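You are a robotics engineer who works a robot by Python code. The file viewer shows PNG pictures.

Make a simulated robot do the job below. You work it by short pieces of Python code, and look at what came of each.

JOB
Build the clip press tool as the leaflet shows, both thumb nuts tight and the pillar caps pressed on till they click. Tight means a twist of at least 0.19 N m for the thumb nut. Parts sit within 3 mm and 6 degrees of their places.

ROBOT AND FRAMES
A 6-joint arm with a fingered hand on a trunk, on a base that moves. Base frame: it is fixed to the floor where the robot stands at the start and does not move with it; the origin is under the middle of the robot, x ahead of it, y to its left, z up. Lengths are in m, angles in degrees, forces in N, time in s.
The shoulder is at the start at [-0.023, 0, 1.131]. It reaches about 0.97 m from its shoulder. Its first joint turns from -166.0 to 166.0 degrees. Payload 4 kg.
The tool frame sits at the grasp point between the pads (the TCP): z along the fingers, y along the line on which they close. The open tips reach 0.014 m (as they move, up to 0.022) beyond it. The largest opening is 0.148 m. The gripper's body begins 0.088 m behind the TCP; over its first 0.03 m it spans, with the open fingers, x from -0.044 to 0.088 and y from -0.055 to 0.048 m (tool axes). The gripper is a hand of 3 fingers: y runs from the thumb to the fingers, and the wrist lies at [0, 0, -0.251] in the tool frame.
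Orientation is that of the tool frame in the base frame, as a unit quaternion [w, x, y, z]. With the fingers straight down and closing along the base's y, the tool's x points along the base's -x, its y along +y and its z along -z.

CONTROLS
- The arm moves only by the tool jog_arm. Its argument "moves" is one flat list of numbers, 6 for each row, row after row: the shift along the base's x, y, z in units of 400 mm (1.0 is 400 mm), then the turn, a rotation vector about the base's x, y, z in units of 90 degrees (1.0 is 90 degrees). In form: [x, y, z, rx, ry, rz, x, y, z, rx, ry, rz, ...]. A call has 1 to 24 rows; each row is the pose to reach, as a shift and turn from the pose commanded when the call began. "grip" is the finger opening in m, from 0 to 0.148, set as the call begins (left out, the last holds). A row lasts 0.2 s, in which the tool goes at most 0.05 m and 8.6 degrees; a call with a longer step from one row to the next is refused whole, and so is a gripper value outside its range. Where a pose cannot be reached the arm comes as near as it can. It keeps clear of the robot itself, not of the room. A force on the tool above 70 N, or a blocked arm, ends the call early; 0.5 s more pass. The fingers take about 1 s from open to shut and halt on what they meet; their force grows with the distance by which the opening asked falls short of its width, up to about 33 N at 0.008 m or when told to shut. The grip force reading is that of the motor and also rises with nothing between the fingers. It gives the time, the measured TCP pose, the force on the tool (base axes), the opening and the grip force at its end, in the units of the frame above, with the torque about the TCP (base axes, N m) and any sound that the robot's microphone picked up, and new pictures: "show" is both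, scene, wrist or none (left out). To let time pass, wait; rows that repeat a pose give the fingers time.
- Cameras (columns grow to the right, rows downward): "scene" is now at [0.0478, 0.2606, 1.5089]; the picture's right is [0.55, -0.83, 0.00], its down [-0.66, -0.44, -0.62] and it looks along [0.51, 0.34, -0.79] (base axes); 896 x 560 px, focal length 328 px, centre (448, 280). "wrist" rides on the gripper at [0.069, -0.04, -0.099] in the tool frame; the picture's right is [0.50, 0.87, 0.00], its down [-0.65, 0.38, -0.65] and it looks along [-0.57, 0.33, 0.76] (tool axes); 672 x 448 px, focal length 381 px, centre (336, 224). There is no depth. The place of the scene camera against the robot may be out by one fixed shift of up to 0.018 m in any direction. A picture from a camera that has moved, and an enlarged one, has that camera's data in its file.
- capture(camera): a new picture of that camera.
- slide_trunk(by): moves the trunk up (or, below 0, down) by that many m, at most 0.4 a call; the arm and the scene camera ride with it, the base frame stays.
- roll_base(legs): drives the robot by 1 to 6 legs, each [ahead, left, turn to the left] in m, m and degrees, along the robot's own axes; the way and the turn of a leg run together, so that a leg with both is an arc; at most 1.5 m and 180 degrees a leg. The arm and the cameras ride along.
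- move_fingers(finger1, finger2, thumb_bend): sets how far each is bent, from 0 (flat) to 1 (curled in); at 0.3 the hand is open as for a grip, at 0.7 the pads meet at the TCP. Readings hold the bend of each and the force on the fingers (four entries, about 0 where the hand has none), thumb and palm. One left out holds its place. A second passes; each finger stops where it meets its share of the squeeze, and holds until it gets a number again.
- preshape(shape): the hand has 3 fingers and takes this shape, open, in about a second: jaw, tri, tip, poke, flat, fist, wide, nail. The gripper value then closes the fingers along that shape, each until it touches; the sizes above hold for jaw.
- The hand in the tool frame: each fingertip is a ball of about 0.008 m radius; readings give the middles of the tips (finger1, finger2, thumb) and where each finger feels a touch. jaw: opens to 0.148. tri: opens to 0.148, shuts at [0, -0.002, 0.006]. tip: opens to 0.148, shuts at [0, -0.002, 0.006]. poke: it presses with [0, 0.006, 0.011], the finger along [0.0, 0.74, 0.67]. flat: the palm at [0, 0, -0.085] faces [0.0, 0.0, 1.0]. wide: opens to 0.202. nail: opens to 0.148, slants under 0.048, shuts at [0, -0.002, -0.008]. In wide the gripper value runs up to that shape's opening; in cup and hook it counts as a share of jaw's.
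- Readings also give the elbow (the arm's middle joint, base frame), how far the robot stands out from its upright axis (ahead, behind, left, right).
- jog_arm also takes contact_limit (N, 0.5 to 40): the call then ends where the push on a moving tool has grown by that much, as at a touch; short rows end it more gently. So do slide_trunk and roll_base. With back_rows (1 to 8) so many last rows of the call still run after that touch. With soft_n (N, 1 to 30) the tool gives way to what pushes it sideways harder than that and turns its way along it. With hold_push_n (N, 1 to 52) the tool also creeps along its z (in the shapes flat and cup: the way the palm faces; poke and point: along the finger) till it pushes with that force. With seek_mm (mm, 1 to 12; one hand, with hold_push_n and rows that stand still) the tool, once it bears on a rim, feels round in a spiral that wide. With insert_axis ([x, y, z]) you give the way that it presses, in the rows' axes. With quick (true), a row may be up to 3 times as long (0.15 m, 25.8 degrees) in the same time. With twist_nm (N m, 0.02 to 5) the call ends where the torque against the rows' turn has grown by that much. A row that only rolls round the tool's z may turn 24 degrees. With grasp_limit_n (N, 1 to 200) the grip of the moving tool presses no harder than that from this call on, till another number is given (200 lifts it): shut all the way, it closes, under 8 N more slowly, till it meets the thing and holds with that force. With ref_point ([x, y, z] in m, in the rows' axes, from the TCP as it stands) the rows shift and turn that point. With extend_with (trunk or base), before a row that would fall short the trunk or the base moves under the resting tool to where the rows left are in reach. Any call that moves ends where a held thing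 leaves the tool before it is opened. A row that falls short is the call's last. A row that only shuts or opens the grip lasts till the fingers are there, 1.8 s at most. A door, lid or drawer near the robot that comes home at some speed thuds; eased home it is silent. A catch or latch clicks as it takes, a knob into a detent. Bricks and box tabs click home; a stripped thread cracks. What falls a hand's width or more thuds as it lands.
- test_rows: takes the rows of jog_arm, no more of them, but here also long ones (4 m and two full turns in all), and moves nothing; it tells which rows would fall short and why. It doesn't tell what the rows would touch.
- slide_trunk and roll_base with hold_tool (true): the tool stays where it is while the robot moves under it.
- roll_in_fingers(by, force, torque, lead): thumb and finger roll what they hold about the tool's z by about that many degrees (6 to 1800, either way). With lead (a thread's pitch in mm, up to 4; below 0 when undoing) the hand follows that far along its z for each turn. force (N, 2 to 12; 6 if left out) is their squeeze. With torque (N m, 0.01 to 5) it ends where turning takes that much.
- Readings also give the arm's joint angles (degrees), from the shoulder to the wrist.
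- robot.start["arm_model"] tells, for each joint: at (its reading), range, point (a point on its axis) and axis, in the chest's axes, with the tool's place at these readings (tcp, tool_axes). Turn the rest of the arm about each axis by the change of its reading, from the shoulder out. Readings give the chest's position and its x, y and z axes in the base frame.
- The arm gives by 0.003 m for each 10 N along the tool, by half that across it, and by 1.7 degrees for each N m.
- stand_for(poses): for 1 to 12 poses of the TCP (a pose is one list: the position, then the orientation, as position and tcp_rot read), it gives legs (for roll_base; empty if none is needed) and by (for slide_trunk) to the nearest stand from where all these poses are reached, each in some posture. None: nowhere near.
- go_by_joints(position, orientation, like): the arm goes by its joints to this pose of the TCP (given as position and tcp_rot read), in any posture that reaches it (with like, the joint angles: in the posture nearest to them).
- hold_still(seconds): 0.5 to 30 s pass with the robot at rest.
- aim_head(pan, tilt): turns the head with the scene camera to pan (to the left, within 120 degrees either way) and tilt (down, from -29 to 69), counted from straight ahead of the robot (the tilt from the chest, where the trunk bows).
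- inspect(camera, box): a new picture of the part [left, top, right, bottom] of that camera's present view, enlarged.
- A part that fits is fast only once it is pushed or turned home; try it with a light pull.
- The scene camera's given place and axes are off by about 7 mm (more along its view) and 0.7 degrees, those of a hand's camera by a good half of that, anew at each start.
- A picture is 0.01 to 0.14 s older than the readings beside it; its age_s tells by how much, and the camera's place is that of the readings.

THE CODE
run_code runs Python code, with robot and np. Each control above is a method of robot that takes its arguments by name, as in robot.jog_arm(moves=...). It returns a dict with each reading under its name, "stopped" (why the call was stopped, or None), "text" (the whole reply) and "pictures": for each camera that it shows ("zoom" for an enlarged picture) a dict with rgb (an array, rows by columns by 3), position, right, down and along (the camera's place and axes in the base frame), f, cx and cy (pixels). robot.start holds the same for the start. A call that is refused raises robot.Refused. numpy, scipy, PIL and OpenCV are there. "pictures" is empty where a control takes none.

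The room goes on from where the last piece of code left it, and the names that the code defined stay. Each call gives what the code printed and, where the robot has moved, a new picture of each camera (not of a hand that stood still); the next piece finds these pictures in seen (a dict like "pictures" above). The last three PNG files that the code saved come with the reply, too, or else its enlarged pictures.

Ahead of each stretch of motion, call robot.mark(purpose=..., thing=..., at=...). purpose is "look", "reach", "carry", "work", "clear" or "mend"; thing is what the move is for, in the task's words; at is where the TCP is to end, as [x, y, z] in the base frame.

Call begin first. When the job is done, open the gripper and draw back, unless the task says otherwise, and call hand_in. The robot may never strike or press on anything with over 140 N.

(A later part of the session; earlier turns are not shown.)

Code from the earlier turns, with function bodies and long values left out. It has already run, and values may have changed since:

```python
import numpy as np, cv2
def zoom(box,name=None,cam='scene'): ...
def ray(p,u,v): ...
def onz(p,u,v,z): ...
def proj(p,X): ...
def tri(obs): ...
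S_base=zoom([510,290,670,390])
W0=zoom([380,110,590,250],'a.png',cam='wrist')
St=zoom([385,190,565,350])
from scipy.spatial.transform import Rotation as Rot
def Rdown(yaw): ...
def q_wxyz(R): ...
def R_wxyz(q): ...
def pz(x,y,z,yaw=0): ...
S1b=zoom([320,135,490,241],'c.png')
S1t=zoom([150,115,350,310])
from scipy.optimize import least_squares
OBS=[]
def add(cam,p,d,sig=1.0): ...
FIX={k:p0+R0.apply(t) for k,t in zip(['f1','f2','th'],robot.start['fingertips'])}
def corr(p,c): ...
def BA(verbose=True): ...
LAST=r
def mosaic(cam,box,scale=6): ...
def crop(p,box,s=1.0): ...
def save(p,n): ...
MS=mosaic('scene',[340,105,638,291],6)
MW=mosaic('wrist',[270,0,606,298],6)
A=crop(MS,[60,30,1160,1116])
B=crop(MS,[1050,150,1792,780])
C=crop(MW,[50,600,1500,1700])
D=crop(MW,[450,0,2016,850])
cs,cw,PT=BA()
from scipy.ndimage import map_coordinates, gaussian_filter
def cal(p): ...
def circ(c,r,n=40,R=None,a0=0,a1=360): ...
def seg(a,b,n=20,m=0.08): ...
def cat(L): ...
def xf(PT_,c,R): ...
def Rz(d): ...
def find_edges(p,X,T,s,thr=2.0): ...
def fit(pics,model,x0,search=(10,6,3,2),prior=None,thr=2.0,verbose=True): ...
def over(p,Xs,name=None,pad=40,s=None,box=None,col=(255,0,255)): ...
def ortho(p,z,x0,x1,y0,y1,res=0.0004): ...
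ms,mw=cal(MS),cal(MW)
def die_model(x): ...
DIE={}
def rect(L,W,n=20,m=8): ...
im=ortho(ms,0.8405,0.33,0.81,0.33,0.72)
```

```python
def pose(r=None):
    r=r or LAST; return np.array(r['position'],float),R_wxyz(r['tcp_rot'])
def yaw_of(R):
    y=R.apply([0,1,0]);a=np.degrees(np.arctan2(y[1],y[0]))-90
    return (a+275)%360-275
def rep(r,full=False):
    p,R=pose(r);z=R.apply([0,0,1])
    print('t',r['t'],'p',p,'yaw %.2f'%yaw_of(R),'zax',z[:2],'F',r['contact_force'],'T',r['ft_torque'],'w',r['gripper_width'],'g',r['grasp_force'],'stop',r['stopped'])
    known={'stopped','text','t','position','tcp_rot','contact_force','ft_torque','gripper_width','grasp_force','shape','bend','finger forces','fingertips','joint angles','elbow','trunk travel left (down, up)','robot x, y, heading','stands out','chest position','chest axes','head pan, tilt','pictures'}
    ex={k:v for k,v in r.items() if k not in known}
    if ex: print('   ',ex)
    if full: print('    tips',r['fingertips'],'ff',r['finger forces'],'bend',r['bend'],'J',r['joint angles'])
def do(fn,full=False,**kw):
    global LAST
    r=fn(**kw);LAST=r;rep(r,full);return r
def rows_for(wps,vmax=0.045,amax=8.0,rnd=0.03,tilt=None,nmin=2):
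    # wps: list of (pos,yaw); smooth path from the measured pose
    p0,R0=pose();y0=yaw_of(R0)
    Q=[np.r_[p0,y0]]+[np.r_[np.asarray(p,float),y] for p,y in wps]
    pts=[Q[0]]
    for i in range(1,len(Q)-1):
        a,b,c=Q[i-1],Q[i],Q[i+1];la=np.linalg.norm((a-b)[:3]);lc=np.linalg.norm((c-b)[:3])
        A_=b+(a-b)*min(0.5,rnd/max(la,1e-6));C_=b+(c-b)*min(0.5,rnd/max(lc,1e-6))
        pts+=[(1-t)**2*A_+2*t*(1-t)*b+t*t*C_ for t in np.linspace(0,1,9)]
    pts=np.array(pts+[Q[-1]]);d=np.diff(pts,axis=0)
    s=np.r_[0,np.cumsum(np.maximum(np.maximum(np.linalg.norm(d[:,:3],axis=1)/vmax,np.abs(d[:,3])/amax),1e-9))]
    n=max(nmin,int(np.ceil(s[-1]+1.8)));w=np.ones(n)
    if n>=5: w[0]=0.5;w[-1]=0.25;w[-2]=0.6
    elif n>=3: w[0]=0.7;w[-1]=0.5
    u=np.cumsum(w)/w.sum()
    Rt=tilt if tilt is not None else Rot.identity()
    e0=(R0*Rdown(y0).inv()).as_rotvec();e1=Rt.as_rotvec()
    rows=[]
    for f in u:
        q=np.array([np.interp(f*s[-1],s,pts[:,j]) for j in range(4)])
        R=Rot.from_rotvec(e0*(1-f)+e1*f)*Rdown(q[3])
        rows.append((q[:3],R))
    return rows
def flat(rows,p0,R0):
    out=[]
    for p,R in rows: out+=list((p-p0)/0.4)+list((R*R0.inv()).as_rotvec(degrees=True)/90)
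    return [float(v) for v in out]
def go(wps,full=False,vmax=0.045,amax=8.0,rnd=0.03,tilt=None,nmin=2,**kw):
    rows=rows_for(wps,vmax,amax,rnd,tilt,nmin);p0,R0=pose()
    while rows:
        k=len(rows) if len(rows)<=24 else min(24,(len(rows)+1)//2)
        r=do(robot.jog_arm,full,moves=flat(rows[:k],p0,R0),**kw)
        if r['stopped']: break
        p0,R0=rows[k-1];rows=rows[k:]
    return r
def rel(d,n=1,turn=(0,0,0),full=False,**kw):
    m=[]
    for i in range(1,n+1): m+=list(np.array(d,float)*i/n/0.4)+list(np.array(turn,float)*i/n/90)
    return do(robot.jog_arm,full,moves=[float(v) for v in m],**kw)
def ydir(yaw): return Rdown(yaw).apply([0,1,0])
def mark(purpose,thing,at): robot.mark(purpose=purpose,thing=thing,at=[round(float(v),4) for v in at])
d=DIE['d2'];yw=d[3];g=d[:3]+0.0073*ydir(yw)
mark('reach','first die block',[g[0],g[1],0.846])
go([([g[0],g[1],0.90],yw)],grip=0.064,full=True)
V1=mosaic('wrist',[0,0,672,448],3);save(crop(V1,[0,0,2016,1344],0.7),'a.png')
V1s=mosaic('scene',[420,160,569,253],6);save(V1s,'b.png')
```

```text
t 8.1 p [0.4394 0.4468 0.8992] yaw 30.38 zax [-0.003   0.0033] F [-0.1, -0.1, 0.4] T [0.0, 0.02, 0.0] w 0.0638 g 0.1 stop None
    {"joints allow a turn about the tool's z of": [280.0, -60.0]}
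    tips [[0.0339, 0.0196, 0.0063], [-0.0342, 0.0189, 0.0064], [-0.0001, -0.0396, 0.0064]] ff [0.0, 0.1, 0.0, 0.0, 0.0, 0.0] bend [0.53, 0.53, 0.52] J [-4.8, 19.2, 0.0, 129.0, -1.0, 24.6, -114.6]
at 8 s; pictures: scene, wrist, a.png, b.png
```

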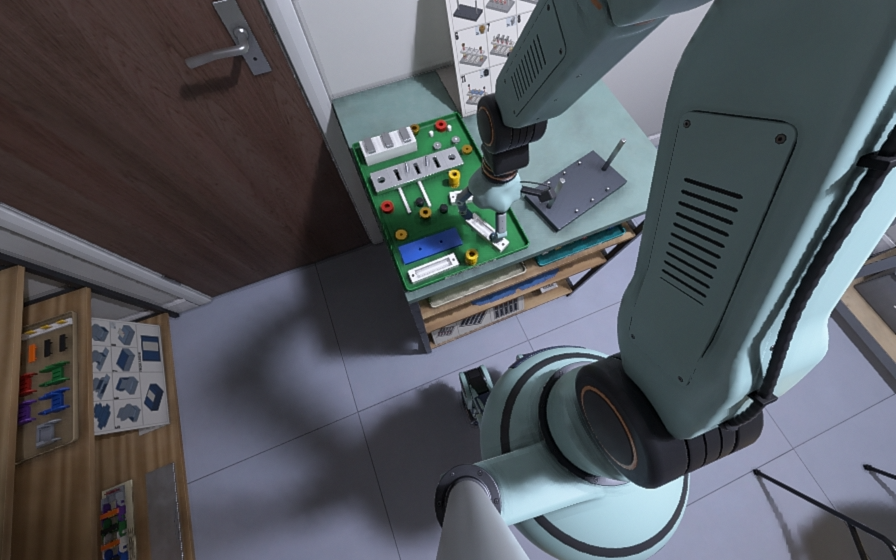

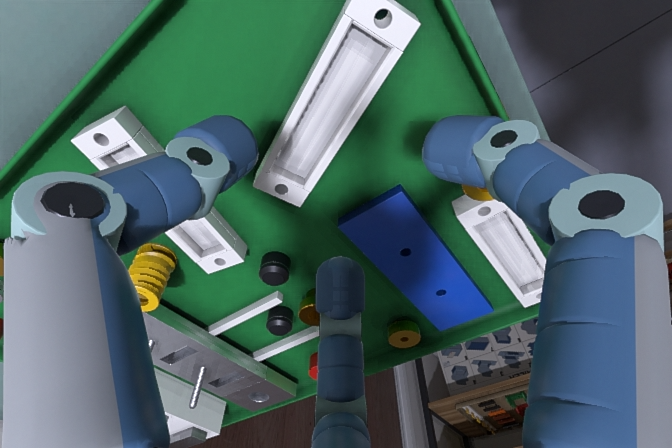

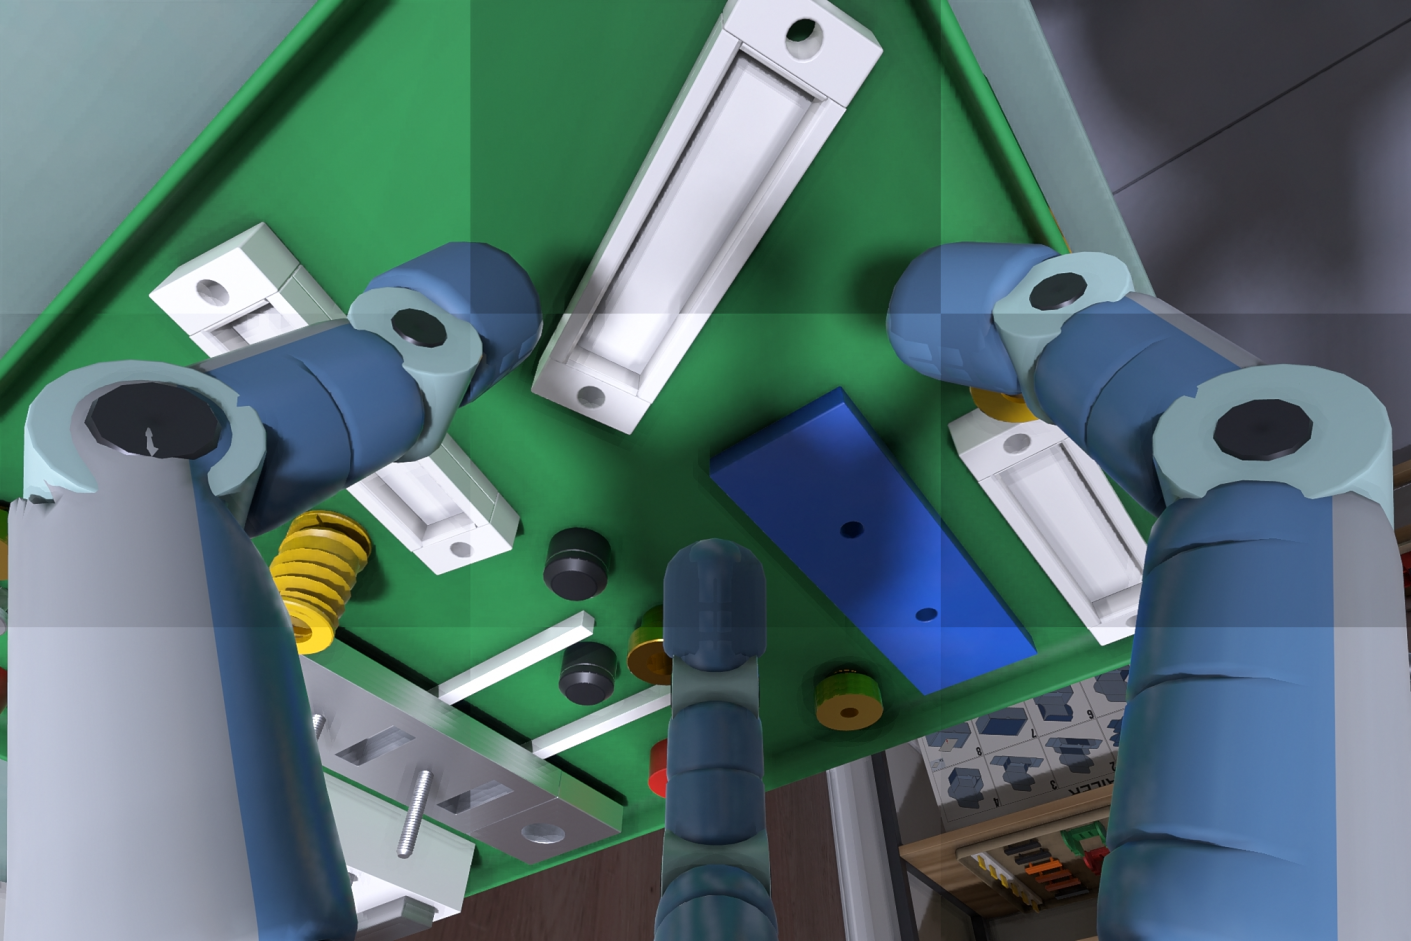

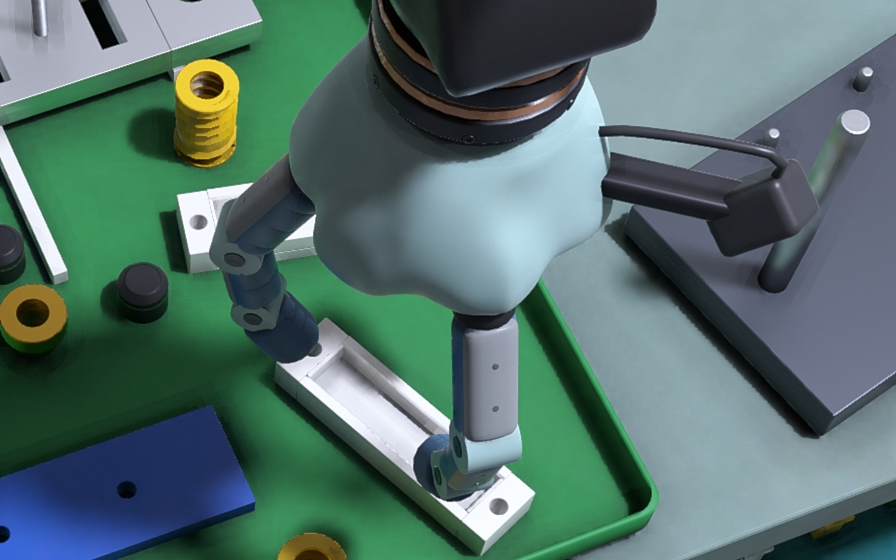

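```python
E=crop(V1,[0,0,2016,1344],0.7)
add('wrist',E,dict(d2a=(591,397),d2b=(804,39),d3a=(461,549),d3b=(212,292),d1a=(1017,443),bl1=(851,529),bl2=(926,614),nut1=(849,712),holeL=(543,832),studL=(404,853),blFR=(711,473),blFL=(926,694),plNL=(621,832)),1.0)
def BA(verbose=True,sp=0.0003,sr=0.0015):
    names=sorted({o[2] for o in OBS if o[2] not in FIX})
    names=[n for n in names if sum(o[2]==n for o in OBS)>1]
    X0=[tri([(o[1],o[3],o[4]) for o in OBS if o[2]==n])[0] for n in names]
    ob=[o for o in OBS if o[2] in names or o[2] in FIX]
    key=lambda o:(o[0],)+tuple(np.round(np.r_[o[1]['position'],o[1]['along']],5))
    views=sorted({key(o) for o in ob});nv=len(views)
    pri=np.r_[[.005,.005,.008,.008,.008,.008,.008,.008,.008, .003,.003,.004,.005,.005,.005],np.tile([sp]*3+[sr]*3,nv)]
    n0=len(pri);alln=names+list(FIX)
    G={}
    for o in ob: G.setdefault(id(o[1]),[]).append(o)
    G=[(g[0][0],g[0][1],views.index(key(g[0])),np.array([alln.index(o[2]) for o in g]),np.array([o[3:5] for o in g],float),np.array([o[5] for o in g])[:,None]) for g in G.values()]
    FX=np.array(list(FIX.values())).reshape(-1,3)
    def res(x):
        X=np.r_[x[n0:].reshape(-1,3),FX];r=[x[:n0]/pri]
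        for cam,p,vi,idx,uv,s in G:
            c=(x[:9] if cam=='scene' else x[9:15]).copy();c[:6]+=x[15+6*vi:21+6*vi]
            r.append(((proj(corr(p,c),X[idx])-uv)/s).ravel())
        return np.concatenate(r)
    s=least_squares(res,np.r_[np.zeros(n0),np.ravel(X0)],x_scale=0.001,loss='soft_l1',f_scale=2)
    sd=np.sqrt(np.diag(np.linalg.inv(s.jac.T@s.jac)))
    if verbose:
        print('rms',np.sqrt(np.mean(s.fun[n0:]**2)),'max',np.abs(s.fun[n0:]).max(),'\ncs',s.x[:9],'\ncw',s.x[9:15],'+-',sd[9:15])
        print(np.round(s.x[15:n0].reshape(-1,6)*1000,2))
    return s.x[:9],s.x[9:15],dict(zip(names,s.x[n0:].reshape(-1,3)))
cs,cw,PT=BA()
for k in ('d2a','d2b','d1a','d3a','pilL','pilR','cFL','cNR','bl1'): print(k,PT[k])
def totool(p,r=None):
    p0,R0=pose(r);q=dict(p);Ri=R0.inv()
    q['position']=Ri.apply(p['position']-p0)
    for k in('right','down','along'): q[k]=Ri.apply(p[k])
    return q
Et=totool(cal(E));print(Et['position'],Et['along'])
def onplane(p,u,v,n,d):
    o,dd=ray(p,u,v);return o+dd*(d-o@n)/(dd@n)
n1=np.array([0.5,-0.866,0]);e1=np.array([0.866,0.5,0]);n3=np.array([1.,0,0]);e3=np.array([0,-1.,0])
for nm,uv,n,e in[('f1 knuckle',(1263,429),n1,e1),('f1 distal',(1058,291),n1,e1),('th knuckle',(152,420),n3,e3),('th distal',(418,327),n3,e3)]:
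    X=onplane(Et,*uv,n,0.0105);print(nm,X@e,X[2])
print(proj(Et,np.array(LAST['fingertips'])))
```

```text
rms 0.3771779314385098 max 1.8056340880210275 
cs [-0.0043  0.003  -0.0038 -0.008   0.0039 -0.004   0.0012  0.0079 -0.0013] 
cw [-0.0014  0.0003 -0.0045 -0.0055 -0.006  -0.0035] +- [0.0016 0.0013 0.0015 0.0023 0.002  0.0022]
[[ 0.    0.01  0.   -0.03  0.2   0.19]
 [ 0.01  0.01  0.   -0.4   0.57 -0.54]
 [-0.03 -0.01 -0.01  0.17 -0.65  0.2 ]
 [-0.03 -0.02 -0.05 -0.17  0.19  0.31]
 [ 0.13 -0.01 -0.07 -0.3   0.6  -0.36]
 [-0.11  0.03  0.09  0.03 -1.36 -0.25]]
d2a [0.4858 0.4635 0.8392]
d2b [0.4048 0.4163 0.8388]
d1a [0.3969 0.5315 0.8388]
d3a [0.552  0.4906 0.8389]
pilL [0.4698 0.2834 0.9347]
pilR [0.5351 0.1156 0.935 ]
cFL [0.5158 0.3246 0.8386]
cNR [0.4897 0.0745 0.8389]
bl1 [0.4491 0.5461 0.8326]
[ 0.069  -0.0425 -0.1032] [-0.5738  0.3229  0.7526]
f1 knuckle 0.05826868060224512 -0.048694376154115565
f1 distal 0.05079752073108367 -0.017566188536888058
th knuckle 0.06255985034697038 -0.050645425323325624
th distal 0.04770908027645348 -0.023430361593118065
[[948.0103 302.4488]
 [718.7558 560.4371]
 [503.6459 300.4582]]
at 8 s; pictures: none, as the robot has not moved
```

```python
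pw,Rw=pose()
for k,t in zip(['f1_1','f2_1','th_1'],LAST['fingertips']): FIX[k]=pw+Rw.apply(t)
add('wrist',E,dict(f1_1=(944,308),th_1=(486,303)),6)
cs,cw,PT=BA()
v1=cal(V1);ms,mw=cal(MS),cal(MW)
def die6(x,H=None):
    return xf(cat([rect(0.106,0.028),circ((0.047,0,0),0.0034,20),circ((-0.047,0,0),0.0034,20)]),x[:3],Rz(x[3]))
c=(PT['d2a']+PT['d2b'])/2
d=fit([v1],die6,[*c,30.3],search=(10,5,3));print(d,c)
over(v1,[die6(d)[0],die6(d-[0,0,0.012,0])[0]],'a.png')
yw=d[3];g=d[:3]+0.0073*ydir(yw)
go([([g[0],g[1],0.851],yw)],vmax=0.025)
r=rel([0,0,-0.016],n=8,contact_limit=3,full=True)
```

```text
rms 0.39006872632956163 max 1.8000035392524296 
cs [-0.0044  0.0029 -0.0037 -0.0088  0.0043 -0.0048  0.0005  0.0084 -0.0011] 
cw [-0.0005 -0.0001 -0.0043 -0.0049 -0.006  -0.004 ] +- [0.0008 0.0007 0.0011 0.002  0.0019 0.0021]
[[ 0.02 -0.01 -0.03  0.3   0.48  0.08]
 [-0.    0.03  0.03 -0.62  0.12 -0.42]
 [-0.03 -0.   -0.    0.04 -0.46  0.17]
 [-0.05 -0.   -0.05 -0.39  0.1   0.34]
 [ 0.18 -0.01 -0.01 -0.25  0.72 -0.32]
 [-0.13  0.01  0.04  0.24 -1.4  -0.35]]
  fit med 0.36 px, inl 88/96
[ 0.4446  0.4402  0.8384 30.2767] [0.4443 0.4402 0.8385]
t 9.3 p [0.4424 0.4478 0.852 ] yaw 30.38 zax [0.0039 0.001 ] F [-0.3, 0.4, -0.3] T [0.0, -0.01, 0.01] w 0.0642 g 0.2 stop None
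    {"joints allow a turn about the tool's z of": [280.0, -60.0]}
t 11.5 p [0.4412 0.4473 0.8387] yaw 30.38 zax [0.0014 0.0025] F [0.3, -0.5, 0.5] T [-0.03, 0.03, 0.02] w 0.0643 g 0.1 stop stopped in row 8: the force on the tool changed by as much as was asked; the commanded pose now lies on the row's line, as far along as the tool got
    {'touch': [[0.0337, 0.0203, 0.016], None, None], "joints allow a turn about the tool's z of": [280.0, -60.0], 'stopped in row 8': "the force on the tool changed by as much as was asked; the commanded pose now lies on the row's line, as far along as the tool got"}
    tips [[0.0344, 0.0202, 0.0062], [-0.0352, 0.0199, 0.0055], [-0.0001, -0.0396, 0.0064]] ff [1.0, 0.0, 0.0, 0.0, 0.0, 0.1] bend [0.53, 0.53, 0.53] J [-4.7, 28.7, 0.0, 128.5, -2.0, 15.4, -113.7]
at 11 s; pictures: scene, wrist, a.png
```

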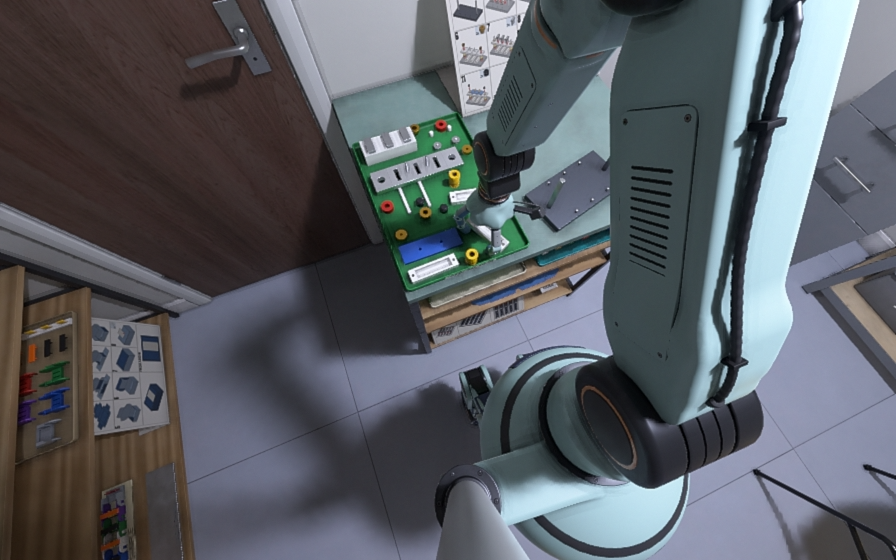

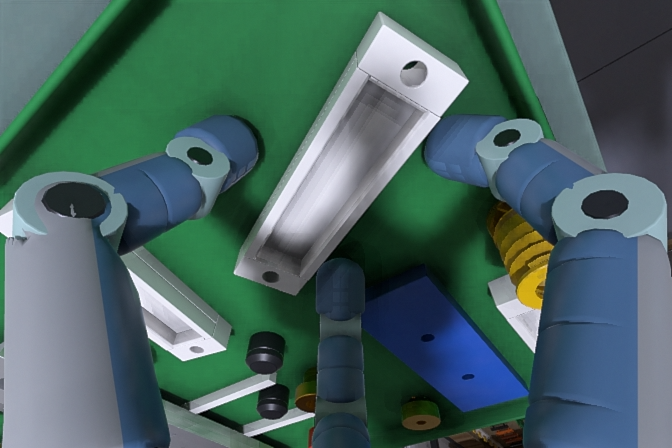

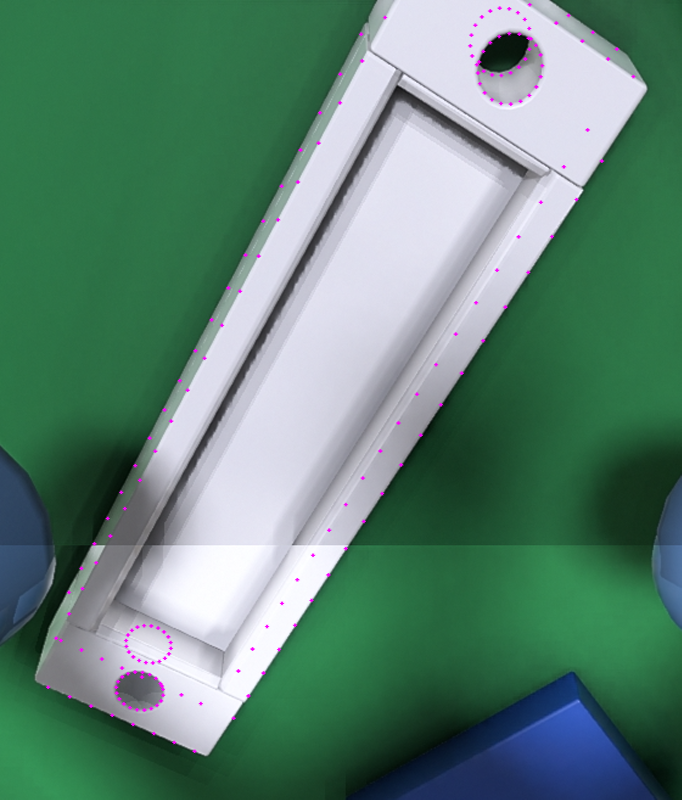

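```python
V2=mosaic('wrist',[112,0,560,448],3);r2=LAST
d2=fit([cal(V2)],die6,d,search=(16,8,4,2));print(d2,d)
r=rel([0,0,0.0015],n=1,grip=0.0,grasp_limit_n=15,full=True)
print(r['text'])
```

```text
fit med 0.38 px, inl 67/96
[ 0.4439  0.4402  0.8399 30.3069] [ 0.4446  0.4402  0.8384 30.2767]
t 12.1 p [0.4428 0.4456 0.8411] yaw 30.38 zax [0.0039 0.001 ] F [-0.8, 0.3, -0.3] T [0.01, -0.03, 0.02] w 0.0521 g 0.0 stop None
    {"joints allow a turn about the tool's z of": [280.0, -60.0]}
    tips [[0.0307, 0.0175, 0.0058], [-0.0296, 0.0161, 0.0056], [-0.0003, -0.0329, 0.0058]] ff [0.0, 0.1, 0.0, 0.0, 0.0, 0.0] bend [0.56, 0.56, 0.56] J [-4.7, 28.5, 0.0, 128.5, -2.0, 15.4, -113.7]
t: 12.1
position: [0.4428, 0.4456, 0.8411]
tcp_rot: [0.002, -0.262, 0.965, 0.0]
contact_force: [-0.8, 0.3, -0.3]
ft_torque: [0.01, -0.03, 0.02]
gripper_width: 0.0521
grasp_force: 0.0
shape: jaw
bend: [0.56, 0.56, 0.56]
finger forces: [0.0, 0.1, 0.0, 0.0, 0.0, 0.0]
fingertips: [[0.0307, 0.0175, 0.0058], [-0.0296, 0.0161, 0.0056], [-0.0003, -0.0329, 0.0058]]
joint angles: [-4.7, 28.5, 0.0, 128.5, -2.0, 15.4, -113.7]
elbow: [0.3114, 0.4324, 1.4156]
joints allow a turn about the tool's z of: [280.0, -60.0]
trunk travel left (down, up): [-0.28, 0.036]
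robot x, y, heading: [0.0862, 0.415, 0.0]
stands out: [0.405, 0.274, 0.344, 0.26]
chest position: [0.0319, 0.4142, 1.1355]
chest axes: [[0.992, 0.0015, -0.1262], [-0.0016, 1.0, 0.0], [0.1262, 0.0002, 0.992]]
head pan, tilt: [-15.1, 68.8]
at 12 s; pictures: scene, wrist, 104_zoom.png, 105_zoom.png, 106_zoom.png
```

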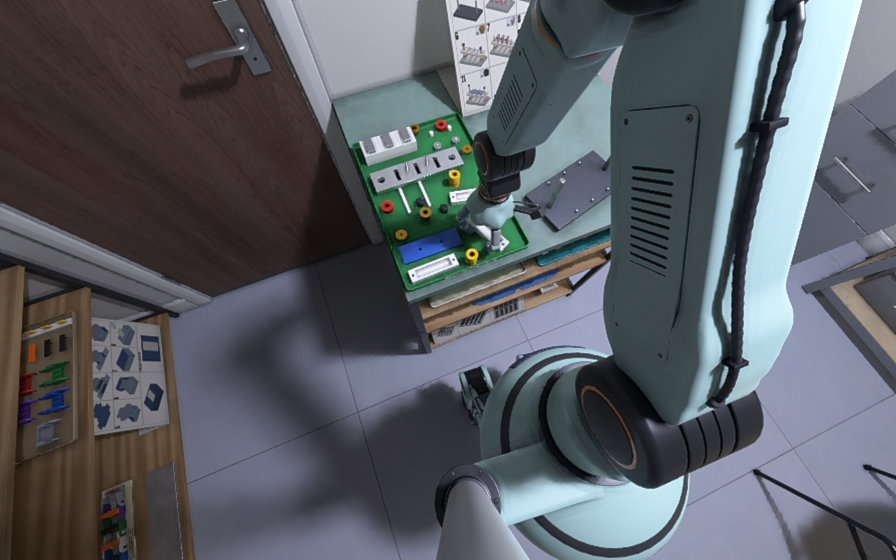

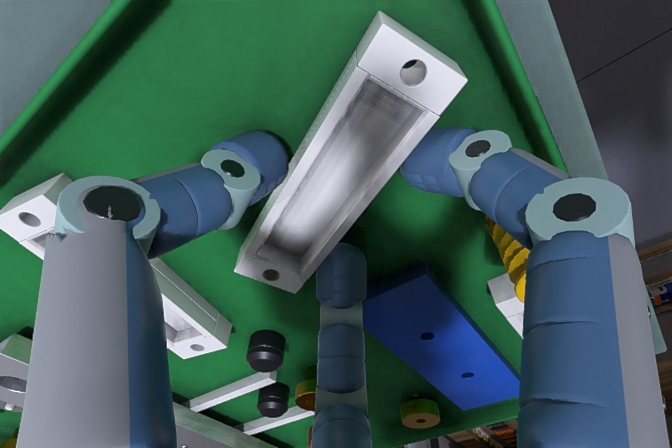

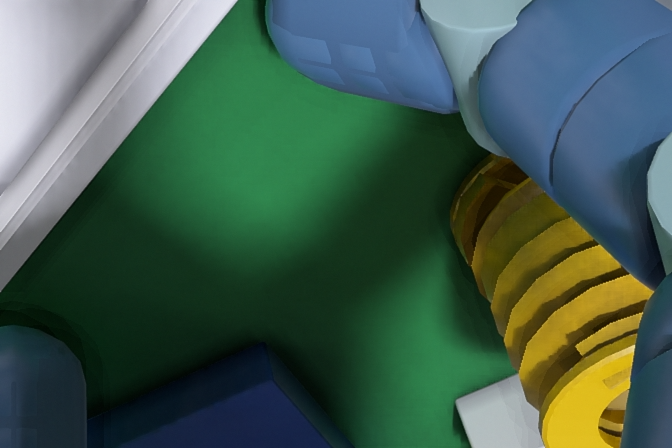

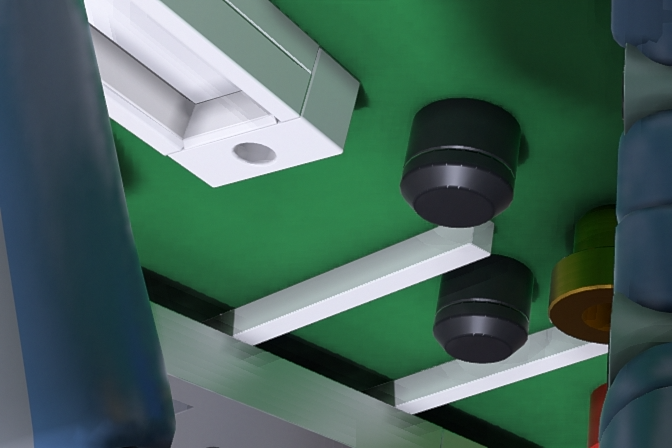

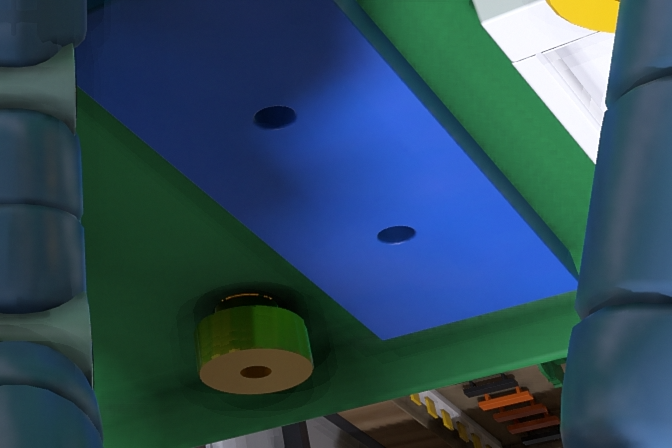

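```python
EST=dict(p=np.array([0.4421,0.4469,0.8407]),R=Rot.from_rotvec([0.0015,-0.003,0])*Rdown(30.35))
print(EST['R'].apply([0,0,1]))
w0=robot.start['pictures']['wrist']
LOG=[]
def do(fn,full=False,gain=0.2,**kw):
    global LAST
    r=fn(**kw);LAST=r;rep(r,full)
    pm,Rm=pose(r)
    if 'moves' in kw and not r['stopped'] and not any(k in kw for k in('hold_push_n','soft_n','seek_mm')):
        m=np.array(kw['moves'][-6:]);EST['p']=EST['p']+m[:3]*0.4;EST['R']=Rot.from_rotvec(m[3:]*90,degrees=True)*EST['R']
        e=pm-EST['p'];er=(Rm*EST['R'].inv()).as_rotvec()
        LOG.append((EST['p'].copy(),e,er,r['contact_force']))
        print('    meas-est mm',np.round(e*1000,1),'deg',np.round(np.degrees(er),2))
        if np.linalg.norm(r['contact_force'])<3.0:
            gp=gain if np.abs(e).max()<0.003 else 0.8
            EST['p']=EST['p']+gp*e;EST['R']=Rot.from_rotvec(gain*er)*EST['R']
    elif 'moves' in kw:
        m=np.array(kw['moves'][-6:])
        if 'contact_limit' in kw and r['stopped'] and abs(m[0])+abs(m[1])+np.abs(m[3:]).sum()<1e-9:
            EST['p']=np.r_[EST['p'][:2],pm[2]]
        elif 'hold_push_n' in kw and 'seek_mm' not in kw and np.abs(m).sum()<1e-9:
            EST['p']=np.r_[EST['p'][:2],pm[2]]
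        else: EST['p']=pm;EST['R']=Rm
    return r
def rows_for(wps,vmax=0.045,amax=8.0,rnd=0.03,tilt=None,nmin=2):
    p0,R0=EST['p'],EST['R'];y0=yaw_of(R0)
    Q=[np.r_[p0,y0]]+[np.r_[np.asarray(p,float),y] for p,y in wps]
    pts=[Q[0]]
    for i in range(1,len(Q)-1):
        a,b,c=Q[i-1],Q[i],Q[i+1];la=np.linalg.norm((a-b)[:3]);lc=np.linalg.norm((c-b)[:3])
        A_=b+(a-b)*min(0.5,rnd/max(la,1e-6));C_=b+(c-b)*min(0.5,rnd/max(lc,1e-6))
        pts+=[(1-t)**2*A_+2*t*(1-t)*b+t*t*C_ for t in np.linspace(0,1,9)]
    pts=np.array(pts+[Q[-1]]);d=np.diff(pts,axis=0)
    s=np.r_[0,np.cumsum(np.maximum(np.maximum(np.linalg.norm(d[:,:3],axis=1)/vmax,np.abs(d[:,3])/amax),1e-9))]
    n=max(nmin,int(np.ceil(s[-1]+(1.8 if s[-1]>1 else 0.8))));w=np.ones(n)
    if n>=5: w[0]=0.5;w[-1]=0.25;w[-2]=0.6
    elif n>=3: w[0]=0.7;w[-1]=0.5
    u=np.cumsum(w)/w.sum()
    Rt=tilt if tilt is not None else Rot.identity()
    e0=(R0*Rdown(y0).inv()).as_rotvec();e1=Rt.as_rotvec()
    rows=[]
    for f in u:
        q=np.array([np.interp(f*s[-1],s,pts[:,j]) for j in range(4)])
        rows.append((q[:3],Rot.from_rotvec(e0*(1-f)+e1*f)*Rdown(q[3])))
    return rows
def go(wps,full=False,vmax=0.045,amax=8.0,rnd=0.03,tilt=None,nmin=2,**kw):
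    rows=rows_for(wps,vmax,amax,rnd,tilt,nmin)
    while rows:
        k=len(rows) if len(rows)<=22 else min(22,(len(rows)+1)//2)
        r=do(robot.jog_arm,full,moves=flat(rows[:k],EST['p'],EST['R']),**kw)
        if r['stopped']: break
        rows=rows[k:]
    return r
def rep(r,full=False):
    p,R=pose(r);z=R.apply([0,0,1])
    print('t',r['t'],'p',p,'yaw %.2f'%yaw_of(R),'zax',z[:2],'F',r['contact_force'],'T',r['ft_torque'],'w',r['gripper_width'],'g',r['grasp_force'],'stop',r['stopped'])
    known={'stopped','text','t','position','tcp_rot','contact_force','ft_torque','gripper_width','grasp_force','shape','bend','finger forces','fingertips','joint angles','elbow','trunk travel left (down, up)','robot x, y, heading','stands out','chest position','chest axes','head pan, tilt','pictures',"joints allow a turn about the tool's z of"}
    ex={k:v for k,v in r.items() if k not in known and not k.startswith('stopped in')}
    if ex: print('   ',ex)
    if full: print('    tips',r['fingertips'],'ff',r['finger forces'],'bend',r['bend'],'J',r['joint angles'])
r=rel([0,0,0],n=1,grip=0.0,full=True)
V3=mosaic('wrist',[224,0,448,298],3);save(V3,'a.png')
```

```text
[ 0.003   0.0015 -1.    ]
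t 13.2 p [0.4428 0.4456 0.841 ] yaw 30.38 zax [0.0039 0.001 ] F [0.1, 0.5, 1.1] T [-0.01, -0.03, -0.01] w 0.0346 g 14.7 stop None
    {'mean force': [0.34, 0.0, 0.41], 'touch': [[0.0123, 0.008, 0.006], [-0.0122, 0.008, 0.006], [0.0, -0.0204, 0.0054]]}
    tips [[0.0129, 0.0129, 0.0022], [-0.013, 0.0135, 0.0017], [0.0001, -0.0248, 0.0061]] ff [7.0, 6.9, 0.1, 0.0, 14.2, 0.0] bend [0.66, 0.66, 0.6] J [-4.7, 28.5, 0.0, 128.5, -2.0, 15.4, -113.7]
    meas-est mm [ 0.7 -1.3  0.3] deg [-0.03 -0.05  0.03]
at 13 s; pictures: scene, wrist, a.png
```

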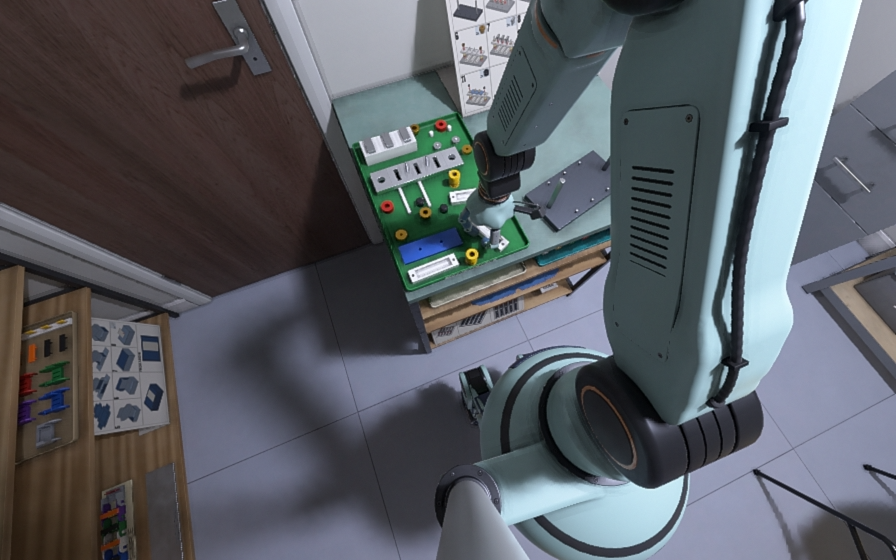

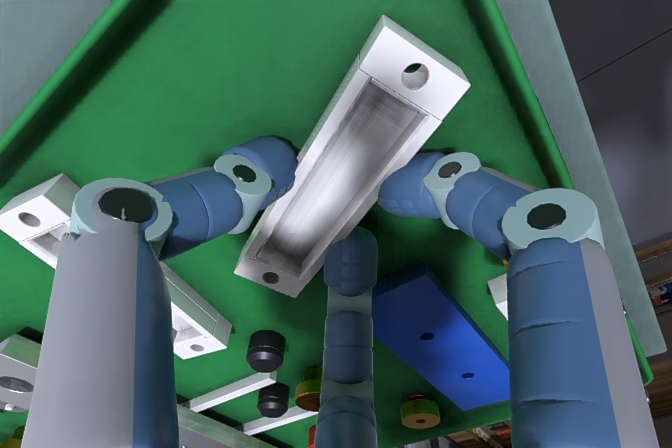

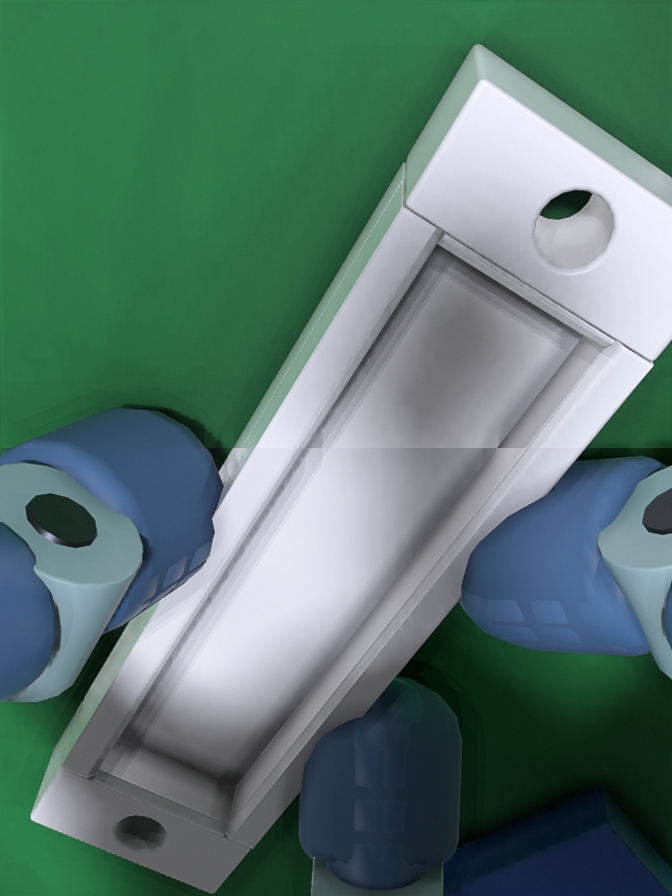

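```python
def tool_pic(p,r=None):
    # picture with camera given in the tool frame (nominal mount + calibration)
    q=dict(p);q.update(MOUNT);return corr(q,cw)
def mount_from(p,r):
    pm,Rm=pose(r);Ri=Rm.inv()
    return dict(position=Ri.apply(p['position']-pm),**{k:Ri.apply(p[k]) for k in('right','down','along')})
MOUNT=mount_from(w0,robot.start);print(MOUNT,mount_from(V1,dict(position=[0.4394,0.4468,0.8992],tcp_rot=q_wxyz(Rot.from_rotvec([0.0033,0.003,0])*Rdown(30.38))))['position'],mount_from(V3,LAST))
def world_pic(p,est=None):
    e=est or EST;q=tool_pic(p)
    q['position']=e['R'].apply(q['position'])+e['p']
    for k in('right','down','along'): q[k]=e['R'].apply(q[k])
    return q
def P6(x): return np.asarray(x[:3]),Rot.from_rotvec([x[4],x[5],0],degrees=True)*Rz(x[3])
DM=cat([rect(0.106,0.028),circ((0.047,0,0),0.0034,24),circ((-0.047,0,0),0.0034,24)])
def dieP(x): return xf(DM,*P6(x))
v3=world_pic(V3)
dd=fit([v3],dieP,[*d2[:3],d2[3],0,0],search=(20,10,5,3));print(dd)
def in_tool(x,est=None):
    e=est or EST;c,R=P6(x);return e['R'].inv().apply(c-e['p']),e['R'].inv()*R
HELD=in_tool(dd);print(HELD[0],(HELD[1]*Rot.from_quat([0,1,0,0]).inv()).as_rotvec(degrees=True))
O=(PT['pilL']+PT['pilR'])/2;uu=PT['pilL']-PT['pilR'];th=np.degrees(np.arctan2(uu[1],uu[0]))-90
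FXP=np.array([O[0],O[1],np.mean([PT[k][2] for k in('cFL','cFR','cNL','cNR')]),th]);print(FXP,O[2]-FXP[2],PT['pinFM'][2]-FXP[2])
def fx(a,b,h=0): return FXP[:3]+Rz(FXP[3]).apply([a,b,h])
tgt=fx(0,0.05)-Rdown(th).apply(HELD[0]*[1,1,0]);print(tgt)
mark('carry','first die block',[tgt[0],tgt[1],0.855])
p=EST['p']
go([([p[0],p[1],0.975],30),([tgt[0],tgt[1],0.985],th),([tgt[0],tgt[1],0.878],th)],rnd=0.025,vmax=0.04,full=True)
V4=mosaic('wrist',[0,0,672,448],3);E4=dict(EST);save(crop(V4,[0,0,2016,1344],0.7),'a.png')
```

```text
{'position': array([ 0.0682, -0.0395, -0.0971]), 'right': array([0.4993, 0.8664, 0.0021]), 'down': array([-0.6542,  0.3787, -0.6547]), 'along': array([-0.568 ,  0.3255,  0.7558])} [ 0.0673 -0.0399 -0.0996] {'position': array([ 0.0681, -0.0374, -0.0975]), 'right': array([0.4996, 0.8662, 0.0011]), 'down': array([-0.6543,  0.3783, -0.6548]), 'along': array([-0.5677,  0.3264,  0.7558])}
  fit med 0.35 px, inl 74/104
[ 0.444   0.4409  0.8395 30.0871  3.1684  1.8642]
[ 0.0014 -0.0058  0.0012] [-3.6978  0.2137  0.2751]
[ 0.5016  0.1998  0.8384 21.2625] 0.0962051696642996 0.009083007356396444
[0.4827 0.2524 0.8384]
t 16.2 p [0.4811 0.2523 0.8776] yaw 21.20 zax [ 0.0034 -0.0075] F [0.5, -0.4, 0.0] T [-0.01, -0.02, 0.0] w 0.0322 g 15.0 stop None
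    {'touch': [[0.0109, 0.007, 0.0041], [-0.0104, 0.0069, 0.0049], [0.0, -0.021, 0.0057]]}
    tips [[0.0113, 0.0115, 0.0018], [-0.0114, 0.0116, 0.0025], [-0.0005, -0.0256, 0.0062]] ff [7.8, 7.4, 0.0, 0.0, 15.2, 0.0] bend [0.68, 0.68, 0.61] J [21.2, 29.0, 0.0, 115.6, 4.6, 28.5, -136.3]
    meas-est mm [-1.6 -0.1 -0.4] deg [-0.43 -0.2  -0.06]
at 16 s; pictures: scene, wrist, a.png
```

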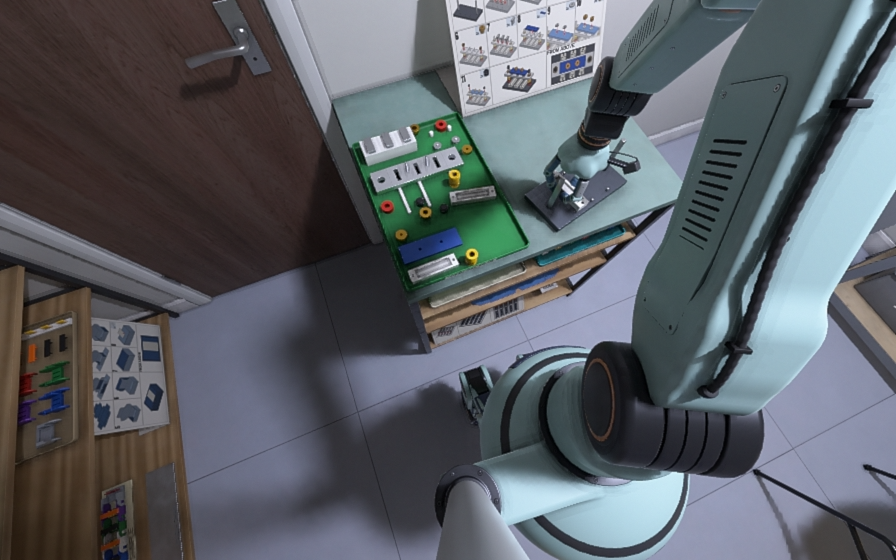

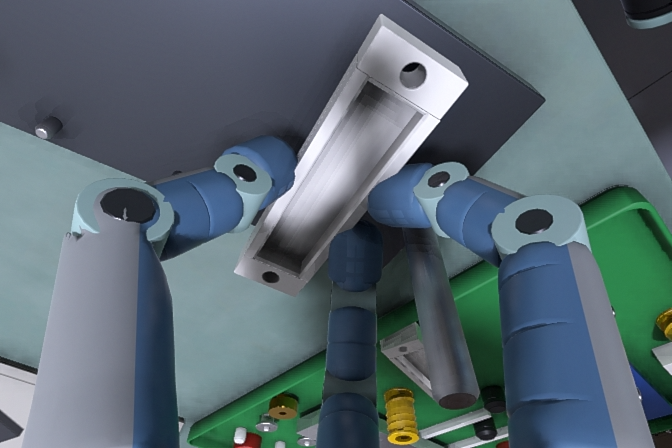

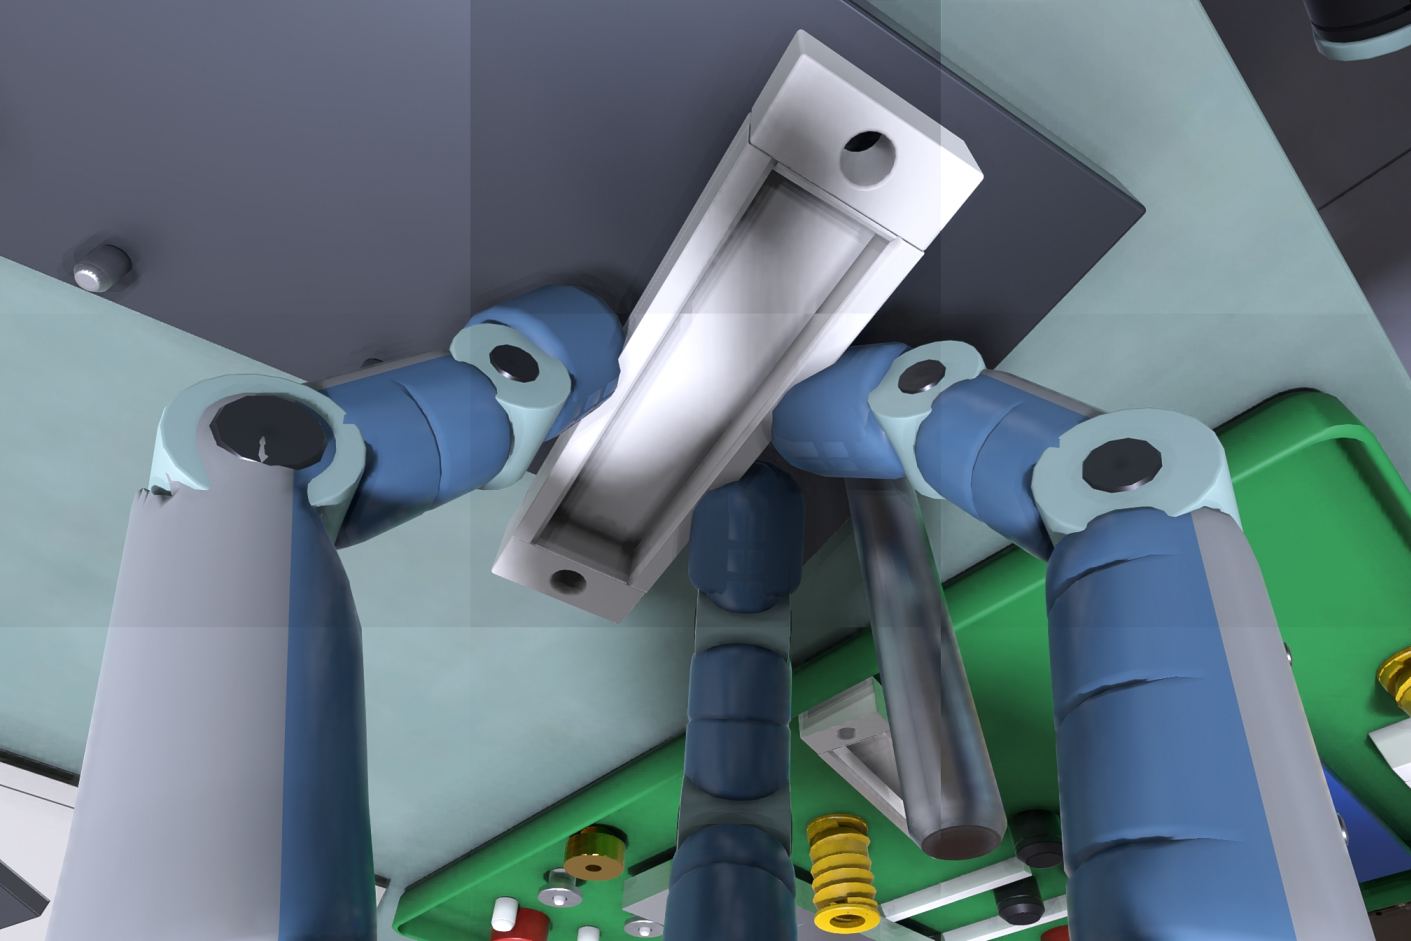

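```python
for nm,p in [('w0',w0),('MW',MW),('V1',V1),('V2',V2),('V3',V3),('V4',V4)]: print(nm,p['position'],p['right'],p['along'])
print('plate',np.linalg.norm(PT['cFL']-PT['cFR']),np.linalg.norm(PT['cNL']-PT['cNR']),np.linalg.norm(PT['cFL']-PT['cNL']),np.linalg.norm(PT['cFR']-PT['cNR']))
v4=cal(V4)
def base_geom(Lp=0.224,Wp=0.114,hp=0.096,hn=0.009,rp=0.0049,rn=0.0018):
    L=[rect(Wp,Lp,16,30)]
    for s in(1,-1): L.append(circ((0,s*0.09,hp),rp,30))
    for a in(0.047,-0.047):
        for b in(-0.05,0,0.05): L.append(circ((a,b,hn),rn,10))
    return cat(L)
def baseM(x): return xf(base_geom(*x[4:]),x[:3],Rz(x[3]))
xb=fit([cal(MS),cal(dict(S1b,cam='scene')),cal(dict(S_base,cam='scene')),cal(dict(W0,cam='wrist'))],baseM,[*FXP,0.224,0.114,0.096,0.009,0.0049,0.0018],search=(4,3,2));print(xb)
BG=base_geom(*xb[4:])
def base4(x): return xf(BG,x[:3],Rz(x[3]))
def base6(x): return xf(BG,*P6(x))
f4=fit([v4],base4,xb[:4],search=(20,10,5,3));print(f4)
c,R=EST['R'].apply(HELD[0])+EST['p'],None
dd=fit([v4],dieP,[*c,21,0,0],search=(25,12,5,3));print(dd)
over(v4,[base4(f4)[0],dieP(dd)[0]],'a.png',box=[0,0,2016,1344],s=0.7);
```

```text
w0 [ 0.3331 -0.1215  1.2922] [-0.4993  0.8664 -0.0021] [ 0.568   0.3255 -0.7558]
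MW [0.4174 0.2933 1.2931] [-0.5011  0.8654 -0.0007] [ 0.5672  0.3279 -0.7555]
V1 [0.4018 0.378  0.9987] [-0.8689  0.4951  0.0035] [ 0.3222  0.5706 -0.7554]
V2 [0.4033 0.3776 0.9384] [-0.8688  0.4951 -0.0009] [ 0.3255  0.5699 -0.7546]
V3 [0.4026 0.3788 0.9383] [-0.8691  0.4946 -0.0039] [ 0.3276  0.5695 -0.7539]
V4 [0.433  0.1927 0.9769] [-0.7801  0.6256 -0.0069] [ 0.4106  0.5035 -0.7601]
plate 0.2235878599285991 0.22284104201189678 0.11499240126126167 0.1154113399297423
  fit med 0.52 px, inl 645/848
[ 0.5016  0.1996  0.839  21.3768  0.2234  0.1154  0.0961  0.009   0.0049  0.002 ]
  fit med 0.60 px, inl 44/212
[ 0.5021  0.2015  0.8397 21.5095]
  fit med 0.30 px, inl 83/104
[ 0.4832  0.2473  0.8777 21.2862  2.8078  1.5297]
at 16 s; pictures: a.png
```

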